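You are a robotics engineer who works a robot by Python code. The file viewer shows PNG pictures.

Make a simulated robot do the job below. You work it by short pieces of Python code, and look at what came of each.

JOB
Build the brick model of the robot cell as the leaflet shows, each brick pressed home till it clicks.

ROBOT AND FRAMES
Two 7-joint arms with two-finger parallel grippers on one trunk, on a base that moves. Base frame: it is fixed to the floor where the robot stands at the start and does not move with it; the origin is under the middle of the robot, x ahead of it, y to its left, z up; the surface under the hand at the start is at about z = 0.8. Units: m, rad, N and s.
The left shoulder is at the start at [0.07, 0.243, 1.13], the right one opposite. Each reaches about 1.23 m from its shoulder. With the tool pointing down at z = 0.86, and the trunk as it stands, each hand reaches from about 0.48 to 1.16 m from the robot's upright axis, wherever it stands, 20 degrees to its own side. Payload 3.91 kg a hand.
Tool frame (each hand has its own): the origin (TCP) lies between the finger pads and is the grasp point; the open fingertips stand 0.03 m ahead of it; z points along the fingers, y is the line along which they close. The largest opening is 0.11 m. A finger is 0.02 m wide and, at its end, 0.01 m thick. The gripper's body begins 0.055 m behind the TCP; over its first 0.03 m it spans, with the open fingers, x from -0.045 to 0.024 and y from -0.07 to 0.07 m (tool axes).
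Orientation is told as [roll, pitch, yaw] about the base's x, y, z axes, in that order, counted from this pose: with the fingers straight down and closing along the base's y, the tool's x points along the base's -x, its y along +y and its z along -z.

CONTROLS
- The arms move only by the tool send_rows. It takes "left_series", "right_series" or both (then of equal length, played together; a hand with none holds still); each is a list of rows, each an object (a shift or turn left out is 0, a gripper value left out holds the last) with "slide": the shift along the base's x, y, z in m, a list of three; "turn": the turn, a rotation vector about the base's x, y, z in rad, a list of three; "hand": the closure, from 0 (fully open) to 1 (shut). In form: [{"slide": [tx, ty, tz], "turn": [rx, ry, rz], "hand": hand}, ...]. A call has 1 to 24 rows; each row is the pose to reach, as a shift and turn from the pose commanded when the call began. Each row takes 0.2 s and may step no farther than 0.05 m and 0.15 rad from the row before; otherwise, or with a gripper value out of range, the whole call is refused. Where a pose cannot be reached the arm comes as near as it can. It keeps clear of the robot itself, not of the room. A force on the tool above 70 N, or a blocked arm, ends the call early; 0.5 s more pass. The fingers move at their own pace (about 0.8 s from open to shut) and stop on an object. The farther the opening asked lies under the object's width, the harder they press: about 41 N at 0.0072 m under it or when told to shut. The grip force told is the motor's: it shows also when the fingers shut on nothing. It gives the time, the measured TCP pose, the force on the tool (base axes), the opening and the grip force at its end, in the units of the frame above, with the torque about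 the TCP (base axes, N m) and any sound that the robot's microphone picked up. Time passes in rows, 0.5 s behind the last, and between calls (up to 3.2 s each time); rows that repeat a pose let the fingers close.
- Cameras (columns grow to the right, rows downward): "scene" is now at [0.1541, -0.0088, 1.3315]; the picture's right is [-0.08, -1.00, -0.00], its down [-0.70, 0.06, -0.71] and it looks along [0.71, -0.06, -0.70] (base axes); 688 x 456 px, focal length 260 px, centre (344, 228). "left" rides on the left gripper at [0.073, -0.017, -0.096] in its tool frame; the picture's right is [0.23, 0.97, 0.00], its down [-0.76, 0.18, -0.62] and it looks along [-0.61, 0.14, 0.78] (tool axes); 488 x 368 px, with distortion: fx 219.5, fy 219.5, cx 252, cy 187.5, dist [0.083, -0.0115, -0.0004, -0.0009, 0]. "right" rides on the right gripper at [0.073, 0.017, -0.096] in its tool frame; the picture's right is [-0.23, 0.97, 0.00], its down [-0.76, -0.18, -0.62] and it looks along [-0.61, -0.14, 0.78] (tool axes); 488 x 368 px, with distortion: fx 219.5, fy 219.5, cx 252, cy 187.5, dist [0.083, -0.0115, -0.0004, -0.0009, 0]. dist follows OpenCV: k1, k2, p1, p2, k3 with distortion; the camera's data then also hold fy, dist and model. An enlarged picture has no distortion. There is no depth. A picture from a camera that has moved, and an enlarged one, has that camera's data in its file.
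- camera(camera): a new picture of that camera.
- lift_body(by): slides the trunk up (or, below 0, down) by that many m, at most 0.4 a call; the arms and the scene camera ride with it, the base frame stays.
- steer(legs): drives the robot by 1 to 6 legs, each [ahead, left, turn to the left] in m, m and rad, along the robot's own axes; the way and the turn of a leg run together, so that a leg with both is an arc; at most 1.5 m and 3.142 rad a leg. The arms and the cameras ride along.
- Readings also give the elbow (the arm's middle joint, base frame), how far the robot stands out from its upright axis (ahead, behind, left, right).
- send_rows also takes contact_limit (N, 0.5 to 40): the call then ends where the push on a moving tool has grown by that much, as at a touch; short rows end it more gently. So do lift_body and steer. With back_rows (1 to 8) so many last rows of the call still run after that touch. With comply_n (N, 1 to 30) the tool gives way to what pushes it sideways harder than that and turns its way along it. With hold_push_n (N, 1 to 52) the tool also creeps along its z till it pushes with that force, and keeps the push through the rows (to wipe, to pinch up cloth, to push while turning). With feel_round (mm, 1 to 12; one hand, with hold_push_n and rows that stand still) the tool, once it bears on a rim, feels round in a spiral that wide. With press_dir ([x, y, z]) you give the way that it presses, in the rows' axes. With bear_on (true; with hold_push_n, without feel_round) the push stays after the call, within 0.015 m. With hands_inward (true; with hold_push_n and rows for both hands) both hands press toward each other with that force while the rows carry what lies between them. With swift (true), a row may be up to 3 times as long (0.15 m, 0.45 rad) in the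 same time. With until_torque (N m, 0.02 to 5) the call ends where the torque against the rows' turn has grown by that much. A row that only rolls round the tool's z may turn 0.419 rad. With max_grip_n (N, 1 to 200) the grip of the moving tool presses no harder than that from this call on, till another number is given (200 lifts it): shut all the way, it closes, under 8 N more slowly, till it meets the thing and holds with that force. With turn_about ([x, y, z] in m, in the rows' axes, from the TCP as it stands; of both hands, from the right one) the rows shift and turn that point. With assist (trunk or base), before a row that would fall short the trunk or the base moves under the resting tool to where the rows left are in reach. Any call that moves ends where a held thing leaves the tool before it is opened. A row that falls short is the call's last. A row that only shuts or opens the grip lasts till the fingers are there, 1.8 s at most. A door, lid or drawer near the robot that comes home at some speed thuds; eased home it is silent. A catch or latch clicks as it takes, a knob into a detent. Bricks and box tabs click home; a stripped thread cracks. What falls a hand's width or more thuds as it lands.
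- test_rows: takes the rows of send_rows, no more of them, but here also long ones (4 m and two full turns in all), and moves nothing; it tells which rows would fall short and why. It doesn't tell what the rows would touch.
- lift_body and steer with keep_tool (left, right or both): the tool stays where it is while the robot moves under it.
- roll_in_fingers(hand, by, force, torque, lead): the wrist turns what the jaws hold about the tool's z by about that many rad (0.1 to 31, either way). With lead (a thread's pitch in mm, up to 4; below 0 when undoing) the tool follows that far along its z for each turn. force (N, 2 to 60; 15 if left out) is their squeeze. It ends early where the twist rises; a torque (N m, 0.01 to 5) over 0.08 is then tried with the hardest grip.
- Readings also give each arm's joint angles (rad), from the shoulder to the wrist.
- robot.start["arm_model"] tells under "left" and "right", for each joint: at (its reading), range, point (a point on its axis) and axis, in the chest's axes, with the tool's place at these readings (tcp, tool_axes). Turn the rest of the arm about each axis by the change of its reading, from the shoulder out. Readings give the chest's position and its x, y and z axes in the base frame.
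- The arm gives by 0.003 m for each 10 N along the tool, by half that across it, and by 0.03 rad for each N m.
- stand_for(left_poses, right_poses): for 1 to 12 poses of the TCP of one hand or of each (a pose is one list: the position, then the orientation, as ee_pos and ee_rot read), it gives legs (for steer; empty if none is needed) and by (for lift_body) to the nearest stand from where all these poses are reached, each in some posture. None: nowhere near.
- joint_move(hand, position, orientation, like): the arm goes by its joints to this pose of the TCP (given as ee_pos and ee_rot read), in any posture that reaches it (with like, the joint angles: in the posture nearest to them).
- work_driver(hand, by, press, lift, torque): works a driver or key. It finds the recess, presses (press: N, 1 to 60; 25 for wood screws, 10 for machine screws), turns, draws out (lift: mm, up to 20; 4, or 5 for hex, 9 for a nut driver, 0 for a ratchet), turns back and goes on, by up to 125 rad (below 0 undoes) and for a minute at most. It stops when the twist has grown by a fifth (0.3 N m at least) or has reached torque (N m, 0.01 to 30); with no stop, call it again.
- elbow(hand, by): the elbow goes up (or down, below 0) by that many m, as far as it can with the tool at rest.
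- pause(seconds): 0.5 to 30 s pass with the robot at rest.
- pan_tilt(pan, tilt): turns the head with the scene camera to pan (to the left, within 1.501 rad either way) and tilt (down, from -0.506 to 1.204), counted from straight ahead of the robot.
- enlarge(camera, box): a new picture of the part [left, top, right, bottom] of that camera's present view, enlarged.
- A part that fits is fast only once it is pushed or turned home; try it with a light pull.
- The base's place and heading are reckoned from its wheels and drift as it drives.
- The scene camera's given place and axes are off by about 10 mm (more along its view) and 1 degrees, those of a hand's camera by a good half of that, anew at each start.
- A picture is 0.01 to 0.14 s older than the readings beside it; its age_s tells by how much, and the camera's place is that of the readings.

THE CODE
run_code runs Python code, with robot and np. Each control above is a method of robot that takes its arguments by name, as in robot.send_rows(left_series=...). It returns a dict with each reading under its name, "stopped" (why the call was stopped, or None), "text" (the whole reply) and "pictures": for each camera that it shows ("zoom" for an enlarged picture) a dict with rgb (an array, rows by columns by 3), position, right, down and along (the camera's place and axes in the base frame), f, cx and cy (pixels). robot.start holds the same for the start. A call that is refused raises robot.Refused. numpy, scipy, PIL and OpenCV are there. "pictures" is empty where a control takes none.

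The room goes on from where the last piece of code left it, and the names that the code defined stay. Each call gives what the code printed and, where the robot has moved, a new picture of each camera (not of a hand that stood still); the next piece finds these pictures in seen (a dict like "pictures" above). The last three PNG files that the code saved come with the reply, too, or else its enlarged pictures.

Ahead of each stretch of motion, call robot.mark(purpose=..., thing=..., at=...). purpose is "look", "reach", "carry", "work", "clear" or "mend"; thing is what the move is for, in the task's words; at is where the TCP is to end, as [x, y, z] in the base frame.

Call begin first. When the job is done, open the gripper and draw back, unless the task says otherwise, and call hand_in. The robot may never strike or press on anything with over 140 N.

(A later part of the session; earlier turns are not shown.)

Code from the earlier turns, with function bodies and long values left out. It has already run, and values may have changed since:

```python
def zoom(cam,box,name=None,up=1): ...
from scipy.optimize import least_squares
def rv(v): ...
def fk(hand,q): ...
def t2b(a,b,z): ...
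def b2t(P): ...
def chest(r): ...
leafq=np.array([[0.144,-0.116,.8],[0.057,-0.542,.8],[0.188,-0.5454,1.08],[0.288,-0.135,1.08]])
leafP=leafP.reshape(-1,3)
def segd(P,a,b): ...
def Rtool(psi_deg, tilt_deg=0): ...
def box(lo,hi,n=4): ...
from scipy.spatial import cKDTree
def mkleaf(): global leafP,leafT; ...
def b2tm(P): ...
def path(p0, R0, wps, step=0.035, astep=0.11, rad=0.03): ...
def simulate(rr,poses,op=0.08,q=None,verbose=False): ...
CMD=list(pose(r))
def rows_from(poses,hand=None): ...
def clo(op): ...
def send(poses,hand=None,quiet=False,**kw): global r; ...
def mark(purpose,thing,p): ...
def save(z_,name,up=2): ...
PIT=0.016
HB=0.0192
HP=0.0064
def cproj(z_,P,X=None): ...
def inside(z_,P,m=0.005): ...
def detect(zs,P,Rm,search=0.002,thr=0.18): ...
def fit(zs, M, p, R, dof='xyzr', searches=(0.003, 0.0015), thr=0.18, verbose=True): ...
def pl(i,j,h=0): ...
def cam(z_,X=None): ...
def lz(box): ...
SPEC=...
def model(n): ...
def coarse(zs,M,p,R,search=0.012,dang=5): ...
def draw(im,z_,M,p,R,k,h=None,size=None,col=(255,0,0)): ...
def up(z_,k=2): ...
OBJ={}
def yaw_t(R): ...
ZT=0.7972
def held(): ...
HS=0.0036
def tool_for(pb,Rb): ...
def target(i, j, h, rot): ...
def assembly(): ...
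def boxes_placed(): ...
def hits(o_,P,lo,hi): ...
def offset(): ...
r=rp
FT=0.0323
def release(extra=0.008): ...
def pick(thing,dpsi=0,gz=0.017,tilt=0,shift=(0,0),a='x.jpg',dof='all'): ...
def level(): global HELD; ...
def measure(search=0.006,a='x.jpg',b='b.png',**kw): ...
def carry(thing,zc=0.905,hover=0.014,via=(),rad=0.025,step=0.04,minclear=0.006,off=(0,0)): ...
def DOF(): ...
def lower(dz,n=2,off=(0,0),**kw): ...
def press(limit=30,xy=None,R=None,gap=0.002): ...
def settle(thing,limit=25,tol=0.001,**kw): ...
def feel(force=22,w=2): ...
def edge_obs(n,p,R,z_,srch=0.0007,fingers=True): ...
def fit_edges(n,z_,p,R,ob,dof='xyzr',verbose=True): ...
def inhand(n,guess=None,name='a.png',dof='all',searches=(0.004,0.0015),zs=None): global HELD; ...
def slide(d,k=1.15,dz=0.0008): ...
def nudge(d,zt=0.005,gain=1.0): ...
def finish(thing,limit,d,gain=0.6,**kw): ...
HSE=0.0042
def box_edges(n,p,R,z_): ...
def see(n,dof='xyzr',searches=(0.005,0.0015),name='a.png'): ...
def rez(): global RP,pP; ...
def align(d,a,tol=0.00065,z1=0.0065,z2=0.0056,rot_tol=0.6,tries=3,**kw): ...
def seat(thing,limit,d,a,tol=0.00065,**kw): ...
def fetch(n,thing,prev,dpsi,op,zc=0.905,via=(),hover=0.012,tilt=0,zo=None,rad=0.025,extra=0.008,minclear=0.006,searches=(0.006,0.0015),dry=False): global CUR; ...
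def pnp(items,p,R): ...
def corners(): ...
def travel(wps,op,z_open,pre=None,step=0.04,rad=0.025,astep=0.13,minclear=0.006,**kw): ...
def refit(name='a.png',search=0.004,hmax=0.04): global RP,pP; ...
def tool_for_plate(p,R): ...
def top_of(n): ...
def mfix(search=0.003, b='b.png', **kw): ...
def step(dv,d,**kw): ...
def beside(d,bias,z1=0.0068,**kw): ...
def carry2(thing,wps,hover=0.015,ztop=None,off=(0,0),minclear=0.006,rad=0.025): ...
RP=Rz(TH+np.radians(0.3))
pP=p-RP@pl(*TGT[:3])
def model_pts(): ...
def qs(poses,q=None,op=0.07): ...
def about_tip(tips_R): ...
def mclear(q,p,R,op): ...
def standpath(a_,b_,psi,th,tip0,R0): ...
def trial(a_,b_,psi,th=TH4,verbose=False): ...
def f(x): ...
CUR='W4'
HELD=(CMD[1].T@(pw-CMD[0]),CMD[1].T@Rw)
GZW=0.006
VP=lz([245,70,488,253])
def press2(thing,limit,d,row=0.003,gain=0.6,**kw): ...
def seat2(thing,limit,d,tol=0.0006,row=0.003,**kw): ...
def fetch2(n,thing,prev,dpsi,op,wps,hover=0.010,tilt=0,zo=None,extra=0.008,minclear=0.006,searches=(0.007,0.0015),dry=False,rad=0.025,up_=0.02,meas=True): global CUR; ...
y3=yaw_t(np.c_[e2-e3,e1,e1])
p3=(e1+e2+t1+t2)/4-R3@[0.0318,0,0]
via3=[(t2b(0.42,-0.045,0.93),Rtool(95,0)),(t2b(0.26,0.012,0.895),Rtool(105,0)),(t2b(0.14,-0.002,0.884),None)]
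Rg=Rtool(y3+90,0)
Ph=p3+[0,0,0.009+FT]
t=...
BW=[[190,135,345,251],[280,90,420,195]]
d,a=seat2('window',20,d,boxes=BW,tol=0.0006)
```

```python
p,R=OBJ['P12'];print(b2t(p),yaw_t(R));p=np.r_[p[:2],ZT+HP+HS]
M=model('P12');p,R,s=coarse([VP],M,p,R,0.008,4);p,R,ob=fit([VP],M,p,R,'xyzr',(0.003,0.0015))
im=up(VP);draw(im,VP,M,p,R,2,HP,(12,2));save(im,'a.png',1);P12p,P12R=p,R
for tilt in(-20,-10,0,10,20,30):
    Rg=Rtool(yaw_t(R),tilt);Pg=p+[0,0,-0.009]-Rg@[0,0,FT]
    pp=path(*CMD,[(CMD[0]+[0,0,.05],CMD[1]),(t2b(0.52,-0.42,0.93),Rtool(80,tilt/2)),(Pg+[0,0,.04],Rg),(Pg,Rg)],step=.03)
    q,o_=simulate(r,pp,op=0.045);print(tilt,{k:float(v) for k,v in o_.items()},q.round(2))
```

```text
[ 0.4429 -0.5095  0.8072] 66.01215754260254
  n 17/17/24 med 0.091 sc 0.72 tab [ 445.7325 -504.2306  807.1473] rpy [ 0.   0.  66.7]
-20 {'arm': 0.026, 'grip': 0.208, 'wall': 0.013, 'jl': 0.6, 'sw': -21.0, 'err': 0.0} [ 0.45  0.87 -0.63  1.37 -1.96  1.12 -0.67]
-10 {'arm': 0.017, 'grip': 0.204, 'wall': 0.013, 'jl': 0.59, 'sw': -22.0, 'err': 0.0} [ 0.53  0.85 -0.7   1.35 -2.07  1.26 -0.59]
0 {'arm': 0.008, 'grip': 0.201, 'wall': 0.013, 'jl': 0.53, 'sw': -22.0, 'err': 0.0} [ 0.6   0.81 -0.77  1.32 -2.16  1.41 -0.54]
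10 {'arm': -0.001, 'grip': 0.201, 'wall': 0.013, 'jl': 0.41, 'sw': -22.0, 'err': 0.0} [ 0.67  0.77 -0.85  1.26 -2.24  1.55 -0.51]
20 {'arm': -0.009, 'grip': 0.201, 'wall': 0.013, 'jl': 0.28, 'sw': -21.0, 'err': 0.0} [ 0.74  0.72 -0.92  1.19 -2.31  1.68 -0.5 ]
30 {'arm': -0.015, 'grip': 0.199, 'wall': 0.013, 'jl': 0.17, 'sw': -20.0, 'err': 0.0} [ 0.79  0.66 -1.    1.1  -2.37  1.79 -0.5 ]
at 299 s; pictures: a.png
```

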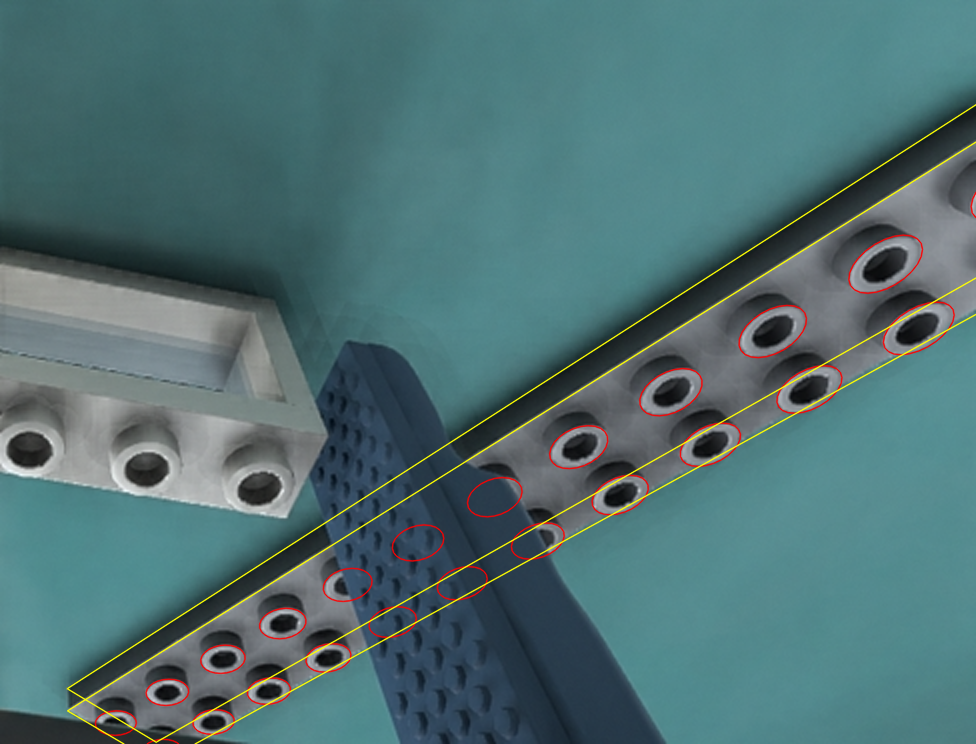

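```python
OBJ['P12']=[P12p,P12R]
Rg=Rtool(66.7,0);Pg=P12p+[0,0,-0.009+FT]
pp=path(*CMD,[(CMD[0]+[0,0,.05],CMD[1]),(t2b(0.52,-0.42,0.93),Rtool(80,0)),(Pg+[0,0,.04],Rg),(Pg,Rg)],step=.03);q,o_=simulate(r,pp,op=0.045)
cp,cR=chest(r);pts=b2tm(cp+fk('left',q)[2]@cR.T);dd=pts[5]-pts[3];tt=np.linspace(0,1,11)
print([round(float(leafT.query(pts[3]+t*dd)[0]),3) for t in tt],'upper',round(segd(leafP,pts[1],pts[3]),3))
def release(extra=0.008):
    f=r['left_force'][2]; p=CMD[0]+[0,0,f*0.0003 if f>-0.5 else -0.0018]; R=CMD[1].copy(); h=clo(r['left_opening']+0.0015+extra)
    return [(p,R),(p,R),(p,R)][(0 if f<-0.5 else 1):],[None,None,h][(0 if f<-0.5 else 1):]
fetch2('P12','grey 2x12 plate','window',0,0.045,[(t2b(0.53,-0.41,0.94),Rtool(80,0))],hover=0.014,up_=0.03,extra=0.0105,minclear=0.002,searches=(0.006,0.0015))
```

```text
[0.143, 0.105, 0.082, 0.086, 0.105, 0.126, 0.147, 0.169, 0.191, 0.214, 0.236] upper 0.143
sim 9 {'arm': 0.015, 'grip': 0.197, 'wall': 0.013, 'jl': 0.52, 'sw': -22.0, 'err': 0.0}
t 302.0 stop None tab [ 0.4425 -0.5068  0.8559] rpy [ 0.57 -0.06 66.43] err mm [-2.1 -3.6  2.4] [ 0.08  0.57 -0.27] 
  F [-0.1, 1.4, -0.2] T [0.01, 0.01, 0.01] op 0.0447 gf 0.0 sw -22.0 chest z 1.4336 clear [0.016 0.202 0.135]
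  > left joints allow a turn about the tool's z of: [2.443, -3.84]
  > stops so far: 2, the hardest at 123 N
  n 20/20/24 med 0.065 sc 0.75 tab [ 447.5329 -503.2709  804.9007] rpy [ 0.    0.   66.25]
  edges [('top0+1', -0.18), ('top0+1', -0.18), ('top1+1', -0.06), ('top1+1', -0.06)]
  -> P12 [ 447.5479 -503.2904  804.9487] 66.25
at 302 s; pictures: scene, left, a.png
```

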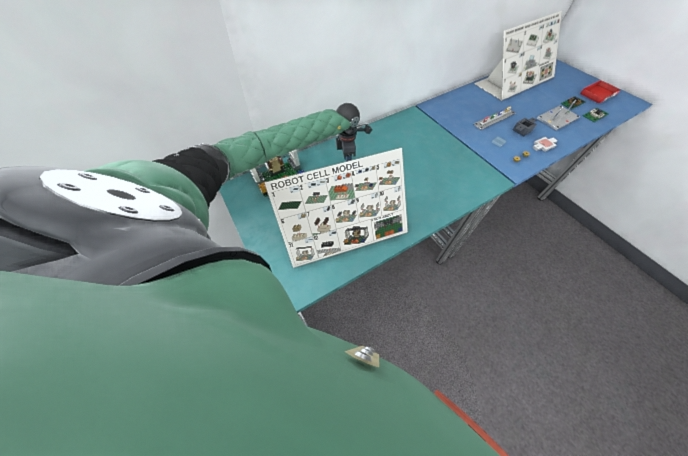

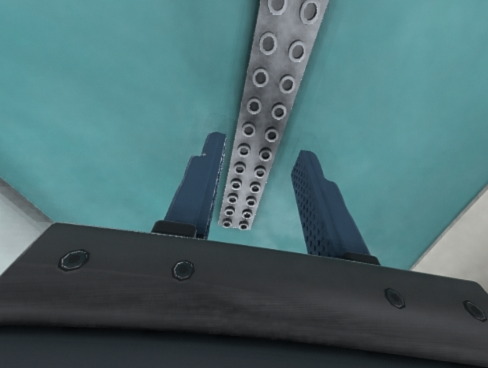

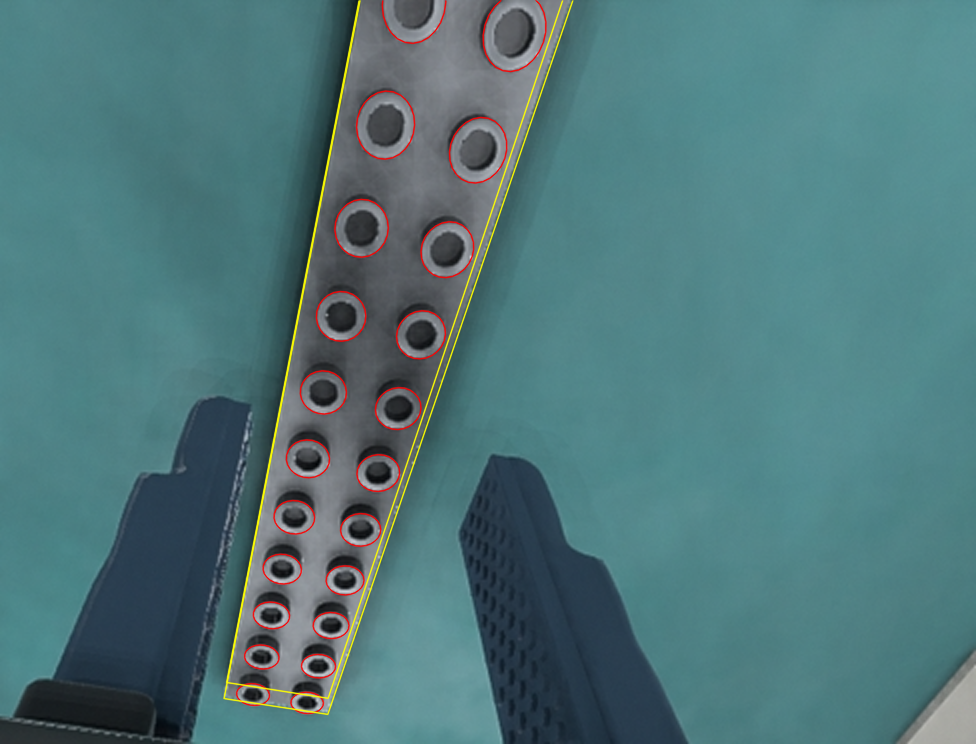

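```python
p,R=OBJ['P12'];Rg=Rtool(yaw_t(R),0);Pg=p+[0,0,0.0226]-Rg@[0,0.0003,0]
mark('reach','grey 2x12 plate',Pg)
pp=path(CMD[0],CMD[1],[(np.r_[Pg[:2],Pg[2]+.012],Rg),(Pg,Rg)],step=0.018,rad=0.004)
send(pp)
z_=see('P12',dof='xyzr',searches=(0.003,0.0015));t=CMD[1].T@(OBJ['P12'][0]-CMD[0]);print('in tool',t*1e3,yaw_t(OBJ['P12'][1])-yaw_t(R))
if t[2]<0.0240 and abs(t[0])<0.003 and r['left_force'][2]<4:
    send([(CMD[0].copy(),CMD[1].copy())],[1.0]);inhand('P12',guess=OBJ['P12'],name='a.png',dof='all')
```

```text
t 302.8 stop None tab [ 0.4455 -0.5063  0.8312] rpy [ 0.57  0.   65.97] err mm [-1.2 -3.5  3.7] [ 0.03  0.57 -0.28] 
  F [0.3, 0.8, -0.1] T [0.03, -0.03, 0.01] op 0.0447 gf 0.0 sw -21.0 chest z 1.4335 clear [0.008 0.215 0.131]
  > left joints allow a turn about the tool's z of: [2.443, -4.014]
  > stops so far: 2, the hardest at 123 N
  n 18/18/24 med 0.064 sc 0.77 tab [ 446.2762 -503.4031  803.8487] rpy [ 0.    0.   66.27]
  edges [('top1+1', -0.03), ('top1+1', -0.02)]
  -> P12 [ 446.2833 -503.3997  803.8318] 66.28
in tool [ 0.6093  1.4135 23.7169] 0.026999178417099756
t 303.8 stop None tab [ 0.4454 -0.5054  0.8308] rpy [ 0.06  0.   66.03] err mm [-1.6 -2.7  3.3] [ 0.    0.06 -0.22] 
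  F [-0.1, 0.4, -0.3] T [0.0, 0.04, 0.0] op 0.0306 gf 40.5 sw -21.0 chest z 1.4336 clear [0.008 0.214 0.132]
  > left_mean force: [-0.05, 0.1, 0.24]
  > left joints allow a turn about the tool's z of: [2.443, -4.014]
  > stops so far: 2, the hardest at 123 N
  edges [('top1+1', 0.02), ('top1+1', 0.0)]
  studs 18 [ 1.34  0.29 22.62] in tool mm [ 1.35  0.29 22.59] rpy [-0.48 -0.1  66.07]
at 304 s; pictures: scene, left, a.png
```

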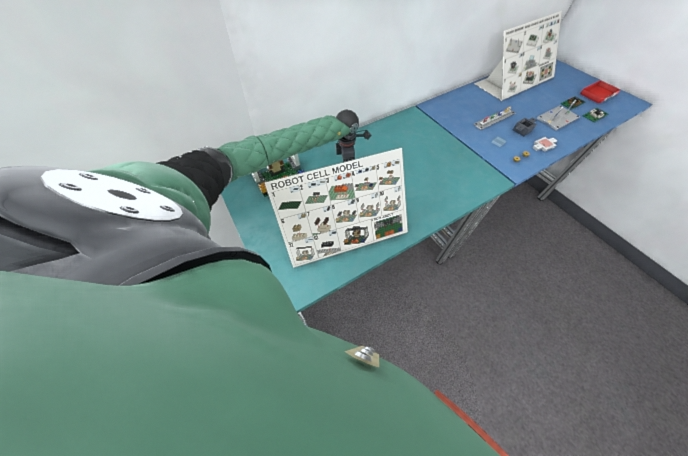

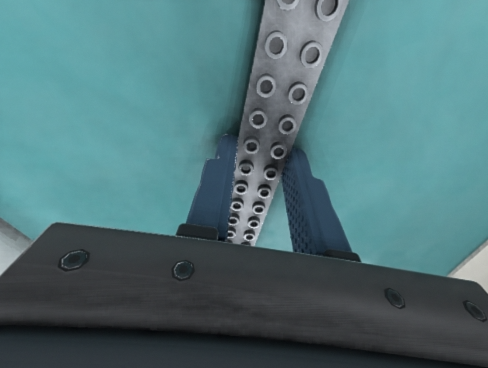

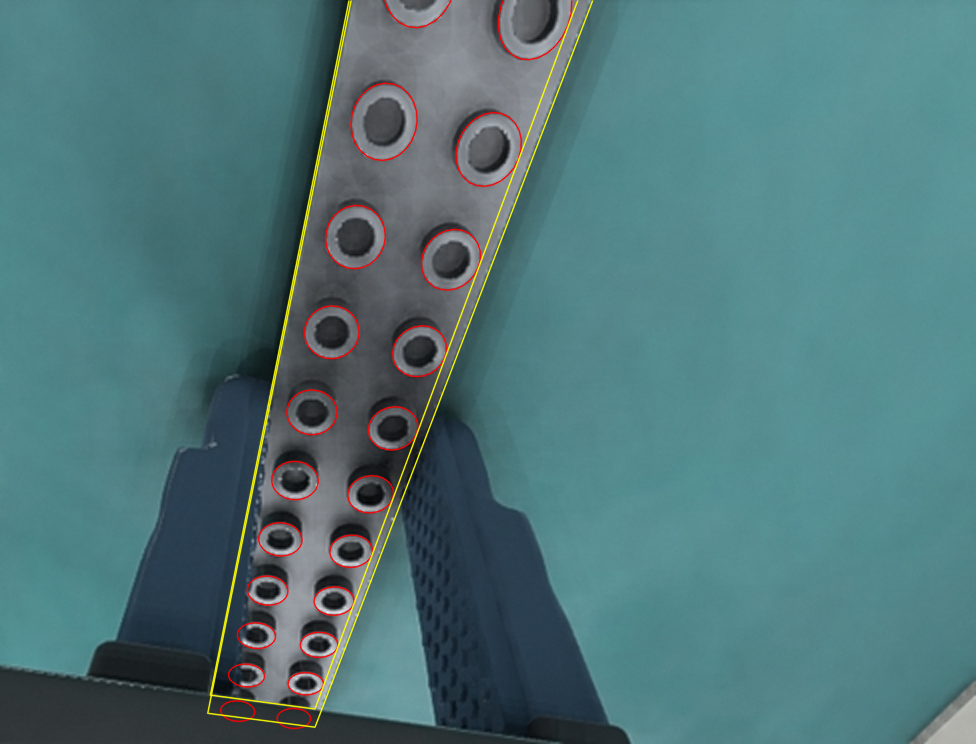

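```python
assert 0.028<r['left_opening']<0.033
level()
TGT=(5.5,5.5,5*HB+HP,90)
pb,Rb=target(*TGT);Pt,Rt=tool_for(pb,Rb)
W=[(t2b(0.452,-0.50,0.895),CMD[1]),(t2b(0.485,-0.465,0.958),Rtool(74,0))]
pp=path(*CMD,W+[(np.r_[Pt[:2],Pt[2]+.034],Rt),(Pt+[0,0,.015],Rt)],step=.01,astep=.05,rad=.025)
PB=box([-.096,-.016,-.010],[.096,.016,0],13);T_=cKDTree(model_pts())
print([round(T_.query(p_+(HELD[0]+PB@HELD[1].T)@R_.T)[0].min(),3) for p_,R_ in pp[::3]])
carry2('grey 2x12 plate',W,hover=0.015,minclear=0.004)
BP=[[200,0,360,120],[280,0,460,135],[280,100,440,220],[180,110,300,200]]
d,a=measure(a='a.png',b='b.png',boxes=BP)
```

```text
[np.float64(0.081), np.float64(0.079), np.float64(0.082), np.float64(0.081), np.float64(0.064), np.float64(0.045), np.float64(0.026), np.float64(0.024), np.float64(0.025), np.float64(0.026), np.float64(0.027), np.float64(0.028), np.float64(0.029), np.float64(0.024)]
sim 12 {'arm': 0.017, 'grip': 0.194, 'wall': 0.011, 'jl': 0.48, 'sw': 5.0, 'err': 0.0}
t 307.4 stop None tab [ 0.5771 -0.2376  0.9497] rpy [ 0.4   0.06 89.07] err mm [-0.6 -4.5  2.7] [-0.19  0.36 -0.48] 
  F [0.5, -0.3, -0.9] T [0.05, 0.01, 0.01] op 0.0306 gf 41.2 sw 4.0 chest z 1.4347 clear [0.189 0.234 0.012]
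  > left joints allow a turn about the tool's z of: [2.618, -3.316]
  > stops so far: 2, the hardest at 123 N
  edges [('top1+1', 0.03), ('top1+1', 0.11)]
  studs 18 [ 1.37  0.32 22.71] in tool mm [ 1.39  0.33 22.67] rpy [ 0.09  0.02 89.43]
  n 19/19/20 med 0.134 sc 0.55 tab [ 547.8326 -232.7568  804.5847] rpy [ 0.08 -0.18 -0.16]
offset of underside from home mm [-0.63 -2.01 17.25] deg [-0.1   0.27 -0.4 ]
at 307 s; pictures: scene, left, a.png, b.png
```

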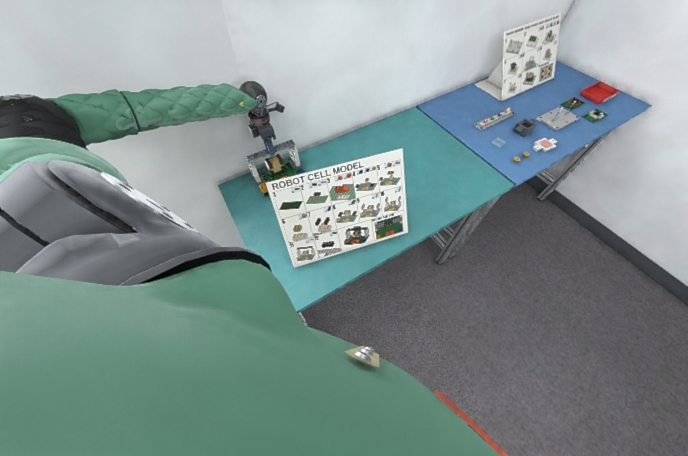

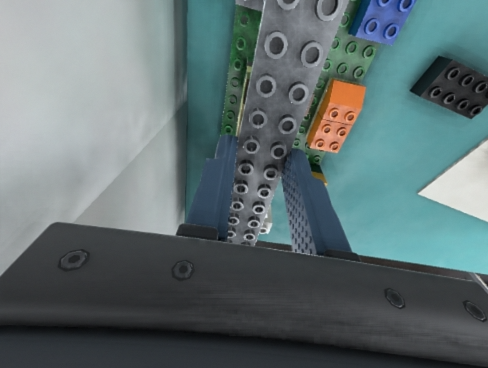

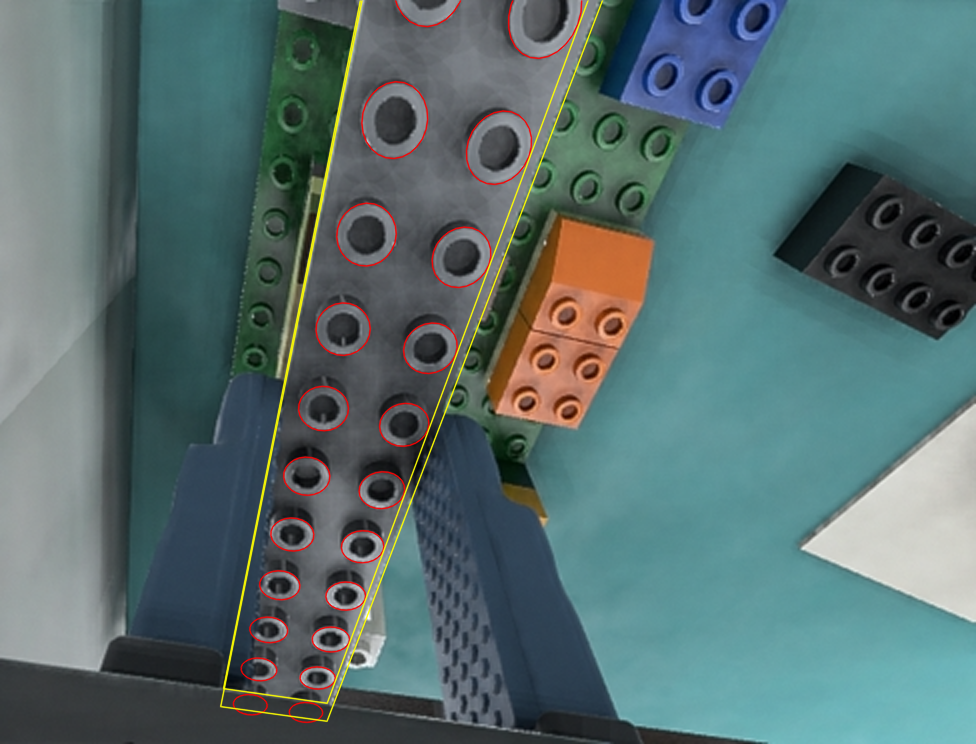

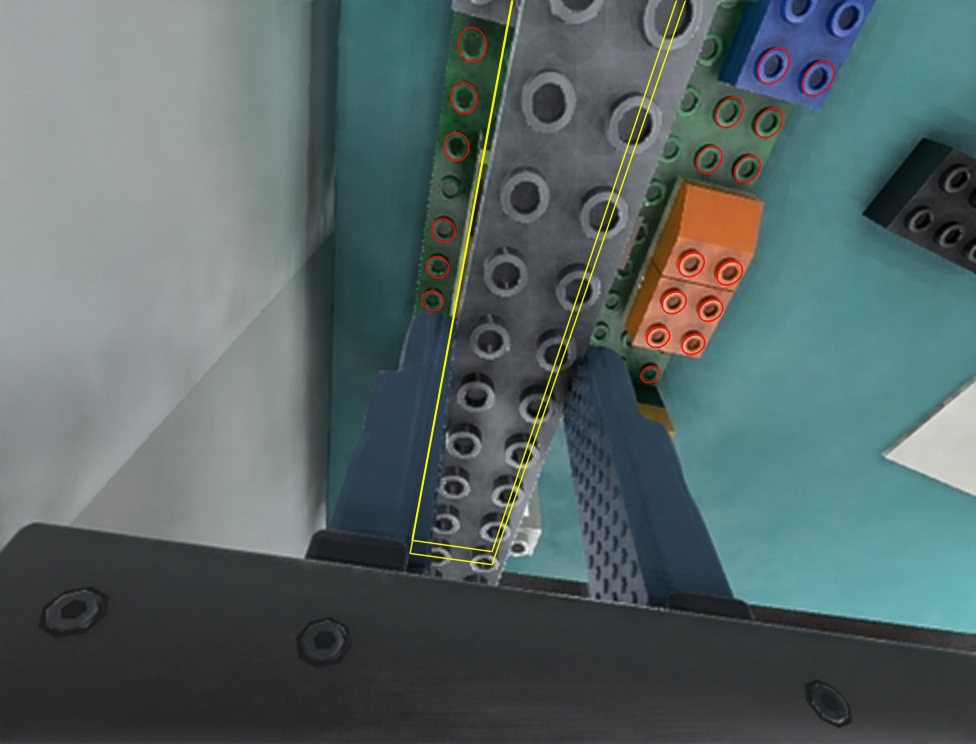

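```python
def fit_model(boxes,extra=(),name='b.png',show_=True,marg=0.0045):
    global pP,RP
    zs=[lz(b) for b in boxes]
    S_=assembly();c,_=cam({'T':CMD});ok=np.ones(len(S_),bool)
    for dx,dy in[(marg,0),(-marg,0),(0,marg),(0,-marg)]:
        Q=S_+[dx,dy,0]
        for lo,hi in boxes_placed(): ok&=~hits(RP.T@(c-pP),Q,lo,hi)
        W=pP+Q@RP.T; Wt=(W-CMD[0])@CMD[1]; ct=CMD[1].T@(c-CMD[0]); op=r['left_opening']/2
        for lo,hi in[([-.0105,op,-.06],[.0105,op+.012,.03]),([-.0105,-op-.012,-.06],[.0105,-op,.03]),([-.045,-.07,-.09],[.024,.07,-.055])]: ok&=~hits(ct,Wt,np.array(lo),np.array(hi))
        p,R=held();nx,ny,hh=SPEC[CUR][:3];ok&=~hits(R.T@(c-p),(W-p)@R,np.array([-nx*PIT/2,-ny*PIT/2,-HS-hh]),np.array([nx*PIT/2,ny*PIT/2,-HSE]))
    S_=np.array(list(S_[ok])+list(extra));S_=np.array([m for m in S_ if any(inside(z_,pP+RP@m) for z_ in zs)])
    p,R,ob=fit(zs,S_,pP,RP,'all',(0.002,0.0012),thr=0.3)
    if show_:
        for m,z_,uv,sc in ob:
            e=(cproj(z_,p+R@m)[0]-uv)/z_['f']*np.linalg.norm(p+R@m-cam(z_)[0])*1e3;print('   ',round(5.5-m[1]/PIT,1),round(m[0]/PIT+3.5,1),round(m[2]*1e3,1),e.round(2),round(sc,2))
    pP,RP=p,R
    return zs,ob
BP=[[195,0,295,75],[190,60,290,170],[320,0,440,90],[320,45,420,120],[285,110,385,200],[220,240,300,300]]
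zs,ob=fit_model(BP,extra=[pl(0,4,5*HB)]);d,a=offset()
z_=zs[-1];im=up(z_);draw(im,z_,[pl(0,4,5*HB)],pP,RP,2);draw(im,z_,[],*target(0,5.5,5*HB,0),2,0.0384,(4,1));save(im,'a.png',1)
z_=zs[0];im=up(z_);draw(im,z_,[o_[0] for o_ in ob],pP,RP,2);draw(im,z_,[],*target(10.5,5.5,HB,0),2,HB,(4,2));draw(im,z_,[],*target(11,5.5,5*HB,0),2,0.0384,(4,1));save(im,'b.png',1)
z=zoom('scene',[238,130,313,180],'c.png',1.5)
```

```text
n 15/18/20 med 0.153 sc 0.55 tab [ 547.8396 -232.747   804.5602] rpy [ 0.23 -0.11 -0.16]
    2.0 0.0 0.0 [-0.02  0.22] 0.6
    3.0 7.0 0.0 [-0.08  0.13] 0.71
    4.0 7.0 0.0 [0.05 0.03] 0.62
    7.0 7.0 0.0 [0.   0.11] 0.73
    8.0 7.0 0.0 [0.02 0.04] 0.66
    9.0 1.0 0.0 [0.02 0.19] 0.37
    9.0 7.0 0.0 [ 0.06 -0.04] 0.39
    5.0 0.0 25.6 [0.02 0.01] 0.59
    4.0 0.0 25.6 [-0.06 -0.04] 0.57
    5.0 1.0 25.6 [-0.14 -0.01] 0.55
    4.0 1.0 25.6 [-0.11 -0.02] 0.54
    6.0 0.0 25.6 [-0.01 -0.15] 0.61
    6.0 1.0 25.6 [-0.09 -0.02] 0.57
    10.0 0.0 19.2 [-0.02 -0.26] 0.59
    10.0 1.0 19.2 [0.16 0.05] 0.57
offset of underside from home mm [-0.78 -1.74 17.32] deg [-0.25  0.2  -0.41]
at 307 s; pictures: a.png, b.png, c.png
```

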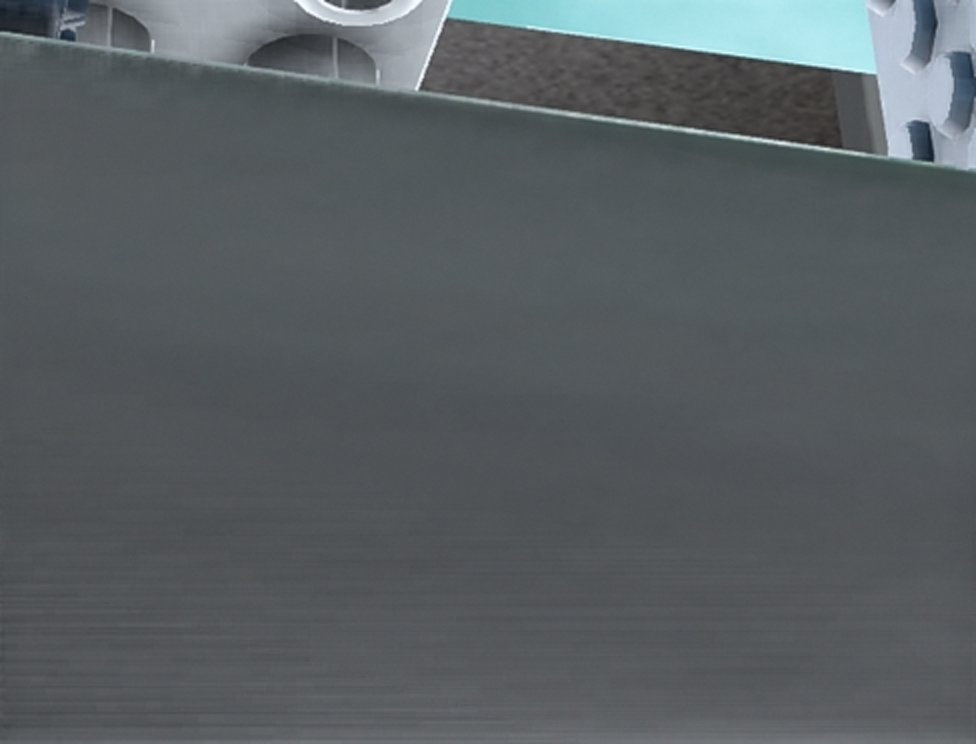

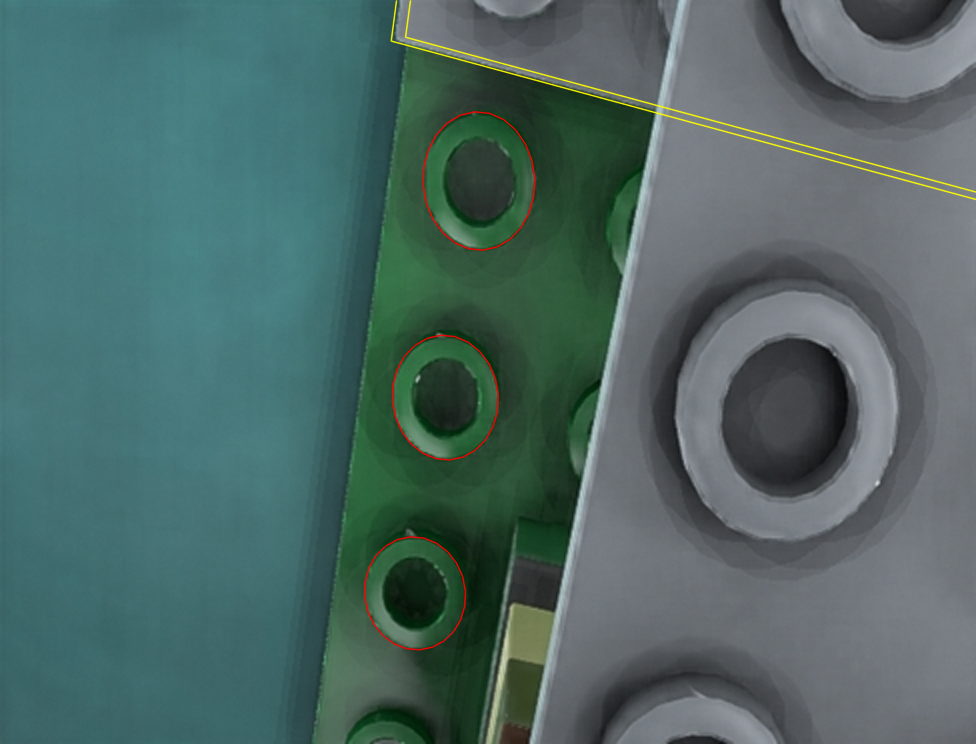

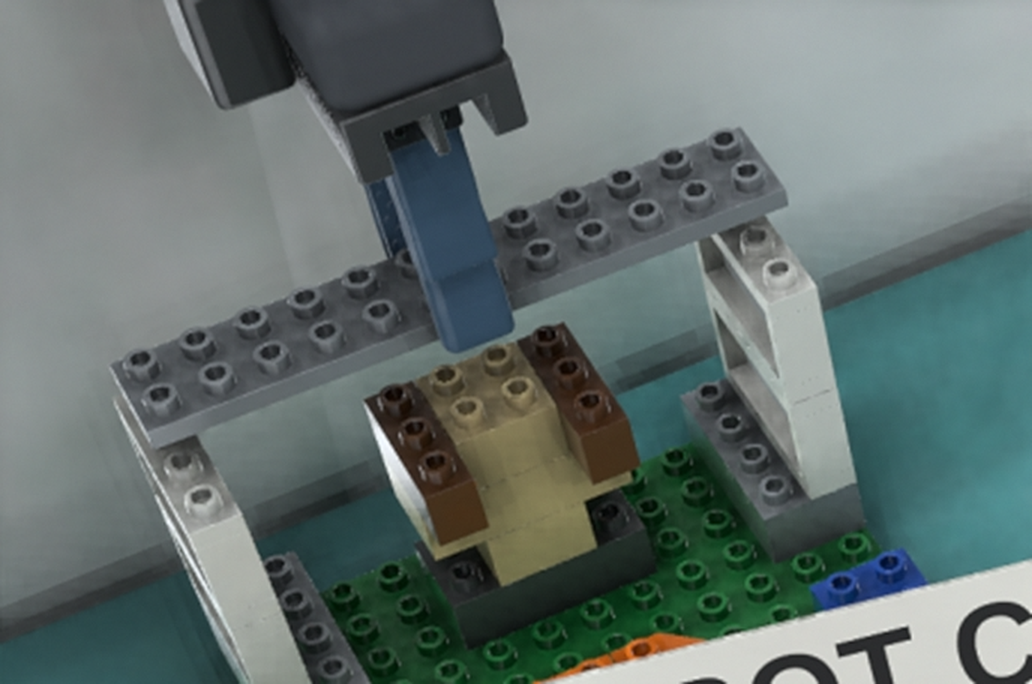

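```python
_cam0=cam
def cam(z_,X=None):
    return z_['C'] if 'C' in z_ else _cam0(z_,X)
def szoom(box,C=None):
    z_=zoom('scene',box);z_['C']=C if C is not None else (np.array(z_['position']),np.array([z_['right'],z_['down'],z_['along']]).T);return z_
SB=[238,130,313,180];zS=szoom(SB)
clk=[((0,4,5*HB),(201,497)),((0,5,5*HB),(180,462)),((11,4,5*HB),(778,270)),((11,5,5*HB),(757,238)),((4,4,4*HB),(435,463)),((7,4,4*HB),(591,401)),((10,1,HB),(841,582)),((11,1,HB),(890,565)),((10,4,HB),(775,488)),((10,7,HB),(710,392))]
C0=zS['C'];cen=pP+RP@pl(5.5,5.5,0.08)
def mkC(x,C0): D=rv(x[3:]);return (cen+D@(C0[0]-cen)+x[:3],D@C0[1])
def fc(x):
    zS['C']=mkC(x,C0);return np.r_[np.concatenate([cproj(zS,pP+RP@pl(*m))[0]-np.array(u)/1.5 for m,u in clk]),x[3:]/0.02]
s=least_squares(fc,np.zeros(6),x_scale=[1e-3]*3+[1e-2]*3);print(s.x,np.abs(s.fun).max());SC=mkC(s.x,C0);zS['C']=SC
def vis_scene(z_,marg=0.004):
    c=z_['C'][0];S_=assembly();p,R=held();nx,ny,hh=SPEC[CUR][:3];Hs=p+model(CUR)@R.T;out=[]
    for W0,own in((pP+S_@RP.T,False),(Hs,True)):
        ok=np.ones(len(W0),bool)
        for dx,dy in[(marg,0),(-marg,0),(0,marg),(0,-marg)]:
            W=W0+RP@[dx,dy,0];Q=(W-pP)@RP
            if not own:
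                for lo,hi in boxes_placed(): ok&=~hits(RP.T@(c-pP),Q,lo,hi)
                ok&=~hits(R.T@(c-p),(W-p)@R,np.array([-nx*PIT/2,-ny*PIT/2,-HS-hh]),np.array([nx*PIT/2,ny*PIT/2,-HSE]))
                lf=np.array([t2b(*x) for x in leafq]);uv=cproj(z_,W);e=cproj(z_,lf[2:]);ok&=(uv[:,1]<e[1,1]+(uv[:,0]-e[1,0])*(e[0,1]-e[1,1])/(e[0,0]-e[1,0])-0)|(uv[:,0]<e[1,0])
            Wt=(W-CMD[0])@CMD[1]; ct=CMD[1].T@(c-CMD[0]); op=r['left_opening']/2
            for lo,hi in[([-.0115,op,-.06],[.0115,op+.014,.033]),([-.0115,-op-.014,-.06],[.0115,-op,.033]),([-.045,-.07,-.09],[.024,.07,-.055])]: ok&=~hits(ct,Wt,np.array(lo),np.array(hi))
        out.append(ok)
    return S_[out[0]],model(CUR)[out[1]]
def joint(BP,extra=(),verbose=False,search=0.002):
    global pP,RP,HELD,SC
    zs,obM=fit_model(BP,extra,show_=False)
    ph,Rh=held();nx,ny,h=SPEC[CUR][:3]
    zh=[lz(b) for b in BH];_,_,obH=fit(zh,model(CUR),ph,Rh,'all',(0.0015,0.0012),thr=0.3,verbose=False)
    zS=szoom(SB,SC);Ms,Hs=vis_scene(zS)
    # the head sways a little between calls: shift its picture onto the model first
    p2,_,_=coarse([zS],Ms[Ms[:,2]>0.03],pP,RP,0.004,0);SC=(SC[0]-(p2-pP),SC[1]);zS['C']=SC
    oM=[(m,)+d for m in Ms for d in[detect([zS],pP+RP@m,RP,search,0.3)] if d];oH=[(m,)+d for m in Hs for d in[detect([zS],ph+Rh@m,Rh,0.003,0.3)] if d]
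    C0=SC;P0=(pP.copy(),RP.copy())
    def un(x): return (P0[0]+x[:3],rv(x[3:6])@P0[1]),(ph+x[6:9],rv(x[9:12])@Rh),mkC(x[12:],C0)
    def res(ob,P,sig): return np.concatenate([(cproj(z_,P[0]+P[1]@m)[0]-uv)/z_['f']*np.linalg.norm(P[0]+P[1]@m-cam(z_)[0])*1e3/sig for m,z_,uv,sc in ob])
    def f(x):
        A,B,C=un(x);zS['C']=C
        return np.r_[res(obM,A,.12),res(obH,B,.07),res(oM,A,.15),res(oH,B,.15),x[15:]/0.02]
    s=least_squares(f,np.zeros(18),loss='cauchy',f_scale=1.5,x_scale=([1e-3]*3+[1e-2]*3)*3)
    A,B,SC=un(s.x);zS['C']=SC;pP,RP=A;HELD=(CMD[1].T@(B[0]-CMD[0]),CMD[1].T@B[1])
    print(' joint n',len(obM),len(obH),len(oM),len(oH),'rms',[round(float(np.sqrt(np.median(res(o,P,1)**2))),3) for o,P in((obM,A),(obH,B),(oM,A),(oH,B))],'held',(HELD[0]*1e3).round(2))
    if verbose:
        for (m,*_),e in zip(oM,res(oM,A,1).reshape(-1,2)): print('   M',round(5.5-m[1]/PIT,1),round(m[0]/PIT+3.5,1),round(m[2]*1e3,1),e.round(2))
        for (m,*_),e in zip(oH,res(oH,B,1).reshape(-1,2)): print('   H',(m*1e3).round(0),e.round(2))
    im=up(zS);draw(im,zS,[o[0] for o in oM],*A,2);draw(im,zS,[o[0] for o in oH],*B,2,h,(nx,ny));save(im,'c.png',1)
    d,a=offset();pb,Rb=target(*TGT);e=(nx-1)/2*PIT
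    print(' ends',[(RP.T@(B[0]+B[1]@[x,0,-HS-h]-pb-Rb@[x,0,-HS-h])*1e3).round(2) for x in(e,-e)]);return d,a
BP[-1]=[225,192,305,252];BH=[[225,10,355,108],[205,85,325,175],[195,160,305,243]]
d,a=joint(BP,extra=[pl(0,4,5*HB)],verbose=True)
```

```text
[ 0.0056  0.0143 -0.0092  0.0121 -0.0036  0.0053] 1.29274990582104
  n 16/19/21 med 0.138 sc 0.55 tab [ 547.824  -232.7449  804.5128] rpy [ 0.19 -0.17 -0.16]
 joint n 16 18 33 20 rms [0.074, 0.02, 0.103, 0.061] held [ 1.45  0.23 22.54]
   M 2.0 6.0 0.0 [-0.17 -0.04]
   M 2.0 7.0 0.0 [-0.1  0.1]
   M 3.0 6.0 0.0 [-0.09 -0.07]
   M 3.0 7.0 0.0 [ 0.11 -0.06]
   M 8.0 4.0 0.0 [ 0.24 -0.04]
   M 8.0 5.0 0.0 [ 0.14 -0.01]
   M 8.0 6.0 0.0 [-0.35  0.07]
   M 9.0 4.0 0.0 [ 0.09 -0.11]
   M 9.0 5.0 0.0 [ 0.13 -0.14]
   M 9.0 6.0 0.0 [ 0.06 -0.01]
   M 9.0 7.0 0.0 [-0.04  0.1 ]
   M 7.0 5.0 19.2 [-0.28  0.12]
   M 4.0 5.0 19.2 [ 0.26 -0.19]
   M 6.0 5.0 76.8 [-0.27  0.14]
   M 5.0 5.0 76.8 [-0.37  0.06]
   M 5.0 6.0 76.8 [-0.18  0.04]
   M 4.0 4.0 76.8 [-0.2  -0.11]
   M 4.0 5.0 76.8 [-0.16  0.04]
   M 4.0 6.0 76.8 [-0.18  0.15]
   M 7.0 6.0 76.8 [0.06 0.46]
   M 7.0 5.0 76.8 [-0.26  0.  ]
   M 7.0 4.0 76.8 [-0.16 -0.27]
   M 1.0 4.0 19.2 [0.02 0.01]
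   M 1.0 5.0 19.2 [-0.08 -0.04]
   M 1.0 6.0 19.2 [-0.07  0.1 ]
   M 10.0 4.0 19.2 [ 0.11 -0.09]
   M 10.0 5.0 19.2 [-0.09  0.03]
   M 10.0 6.0 19.2 [ 0.24 -0.09]
   M 10.0 7.0 19.2 [0.09 0.02]
   M 0.0 4.0 96.0 [ 0.22 -0.07]
   M 0.0 5.0 96.0 [ 0.19 -0.18]
   M 11.0 4.0 96.0 [ 0.13 -0.03]
   M 11.0 5.0 96.0 [-0.02  0.3 ]
   H [-88.  -8.   0.] [0.29 0.12]
   H [-88.   8.   0.] [-0.06 -0.11]
   H [-72.  -8.   0.] [0.06 0.07]
   H [-72.   8.   0.] [ 0.07 -0.09]
   H [-56.  -8.   0.] [-0.02 -0.06]
   H [-56.   8.   0.] [ 0.03 -0.03]
   H [-40.  -8.   0.] [0.02 0.03]
   H [-40.   8.   0.] [-0.05 -0.01]
   H [-24.  -8.   0.] [-0.07  0.2 ]
   H [-24.   8.   0.] [-0.01  0.01]
   H [24. -8.  0.] [0.07 0.04]
   H [24.  8.  0.] [ 0.11 -0.03]
   H [40. -8.  0.] [ 0.02 -0.08]
   H [40.  8.  0.] [-0.02 -0.03]
   H [56. -8.  0.] [-0.1  -0.04]
   H [56.  8.  0.] [0.09 0.01]
   H [72. -8.  0.] [-0.06  0.06]
   H [72.  8.  0.] [-0.03  0.07]
   H [88. -8.  0.] [0.1  0.13]
   H [88.  8.  0.] [ 0.11 -0.02]
offset of underside from home mm [-0.39 -1.61 17.51] deg [-0.23 -0.24 -0.44]
 ends [array([ 0.29, -1.61, 17.16]), array([-1.06, -1.61, 17.86])]
at 307 s; pictures: c.png
```

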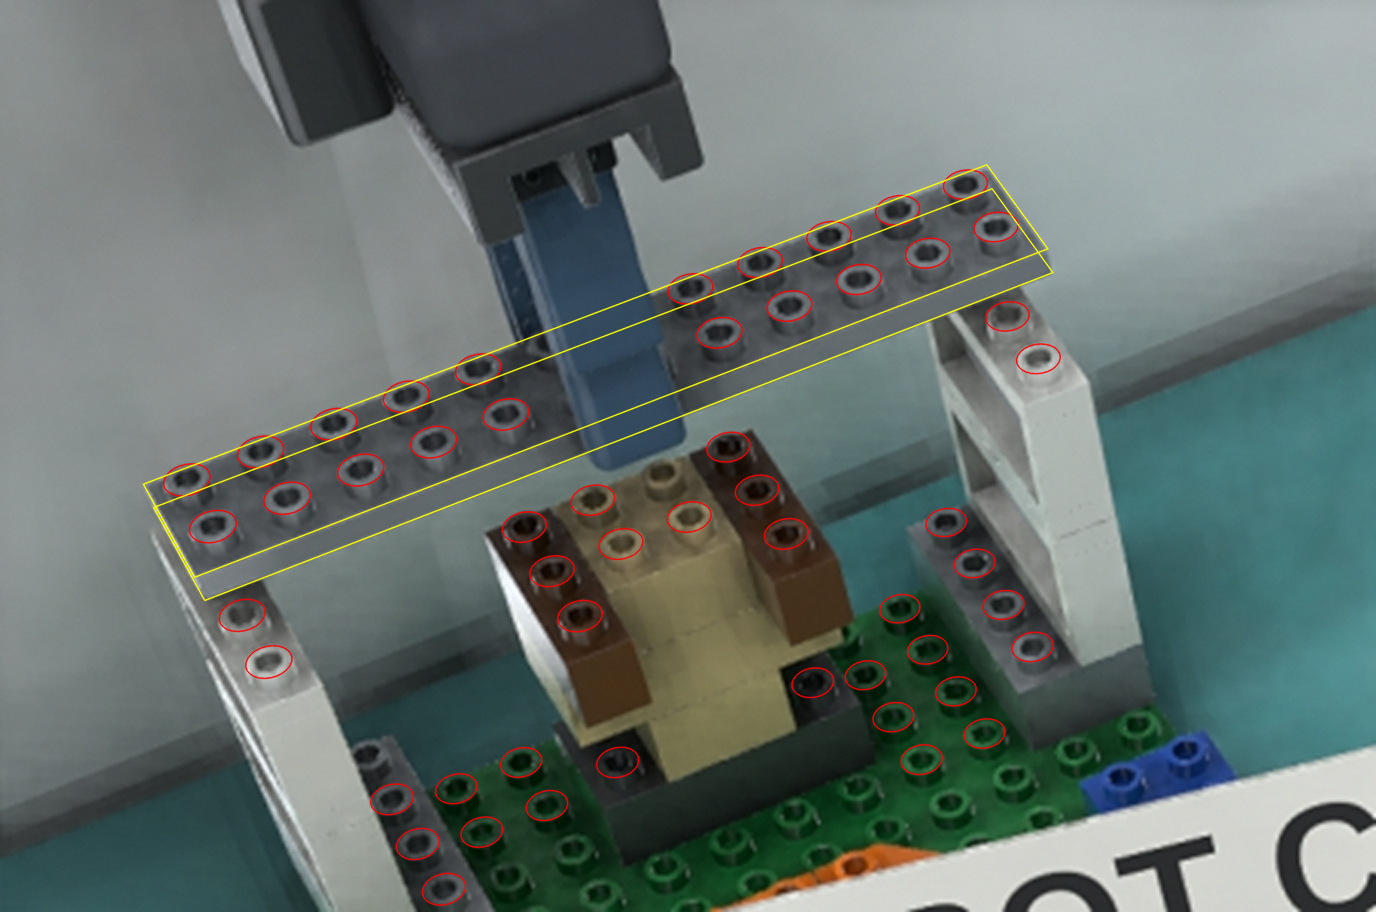

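```python
def step3(d,a,z1,g=0.9,gr=1.0,rows=1,**kw):
    R=CMD[1].copy();p=CMD[0].copy();D=rv(-RP@np.radians(np.array(a)*gr));pb,Rb=held();u=pb-Rb@[0,0,SPEC[CUR][2]+HS];p=u+D@(p-u);R=D@R
    dv=np.r_[-d[:2]*g,z1-d[2]];p1=p+RP@dv
    send(([(p1+[0,0,-dv[2]*.35],R)] if rows>1 else [])+[(p1,R)],quiet=True)
    d2,a2=joint(BP,**kw);print('   asked',(dv*1e3).round(2),'got',((d2-d)*1e3).round(2),'F',r['left_force']);return d2,a2
d,a=step3(d,[a[0]*0.5,0,a[2]],0.008,g=0.8,rows=2,extra=[pl(0,4,5*HB)])
```

```text
n 22/25/26 med 0.156 sc 0.56 tab [ 548.2375 -232.6008  804.9285] rpy [ 0.26 -0.4  -0.21]
 joint n 22 18 28 20 rms [0.064, 0.021, 0.072, 0.051] held [ 1.46  0.23 22.53]
offset of underside from home mm [-0.14 -0.26  7.48] deg [-0.21 -0.1   0.04]
 ends [array([-0.2 , -0.26,  7.17]), array([-0.08, -0.26,  7.8 ])]
   asked [ 0.31  1.29 -9.51] got [  0.25   1.35 -10.03] F [0.2, 0.9, 0.5]
at 308 s; pictures: scene, left, c.png
```

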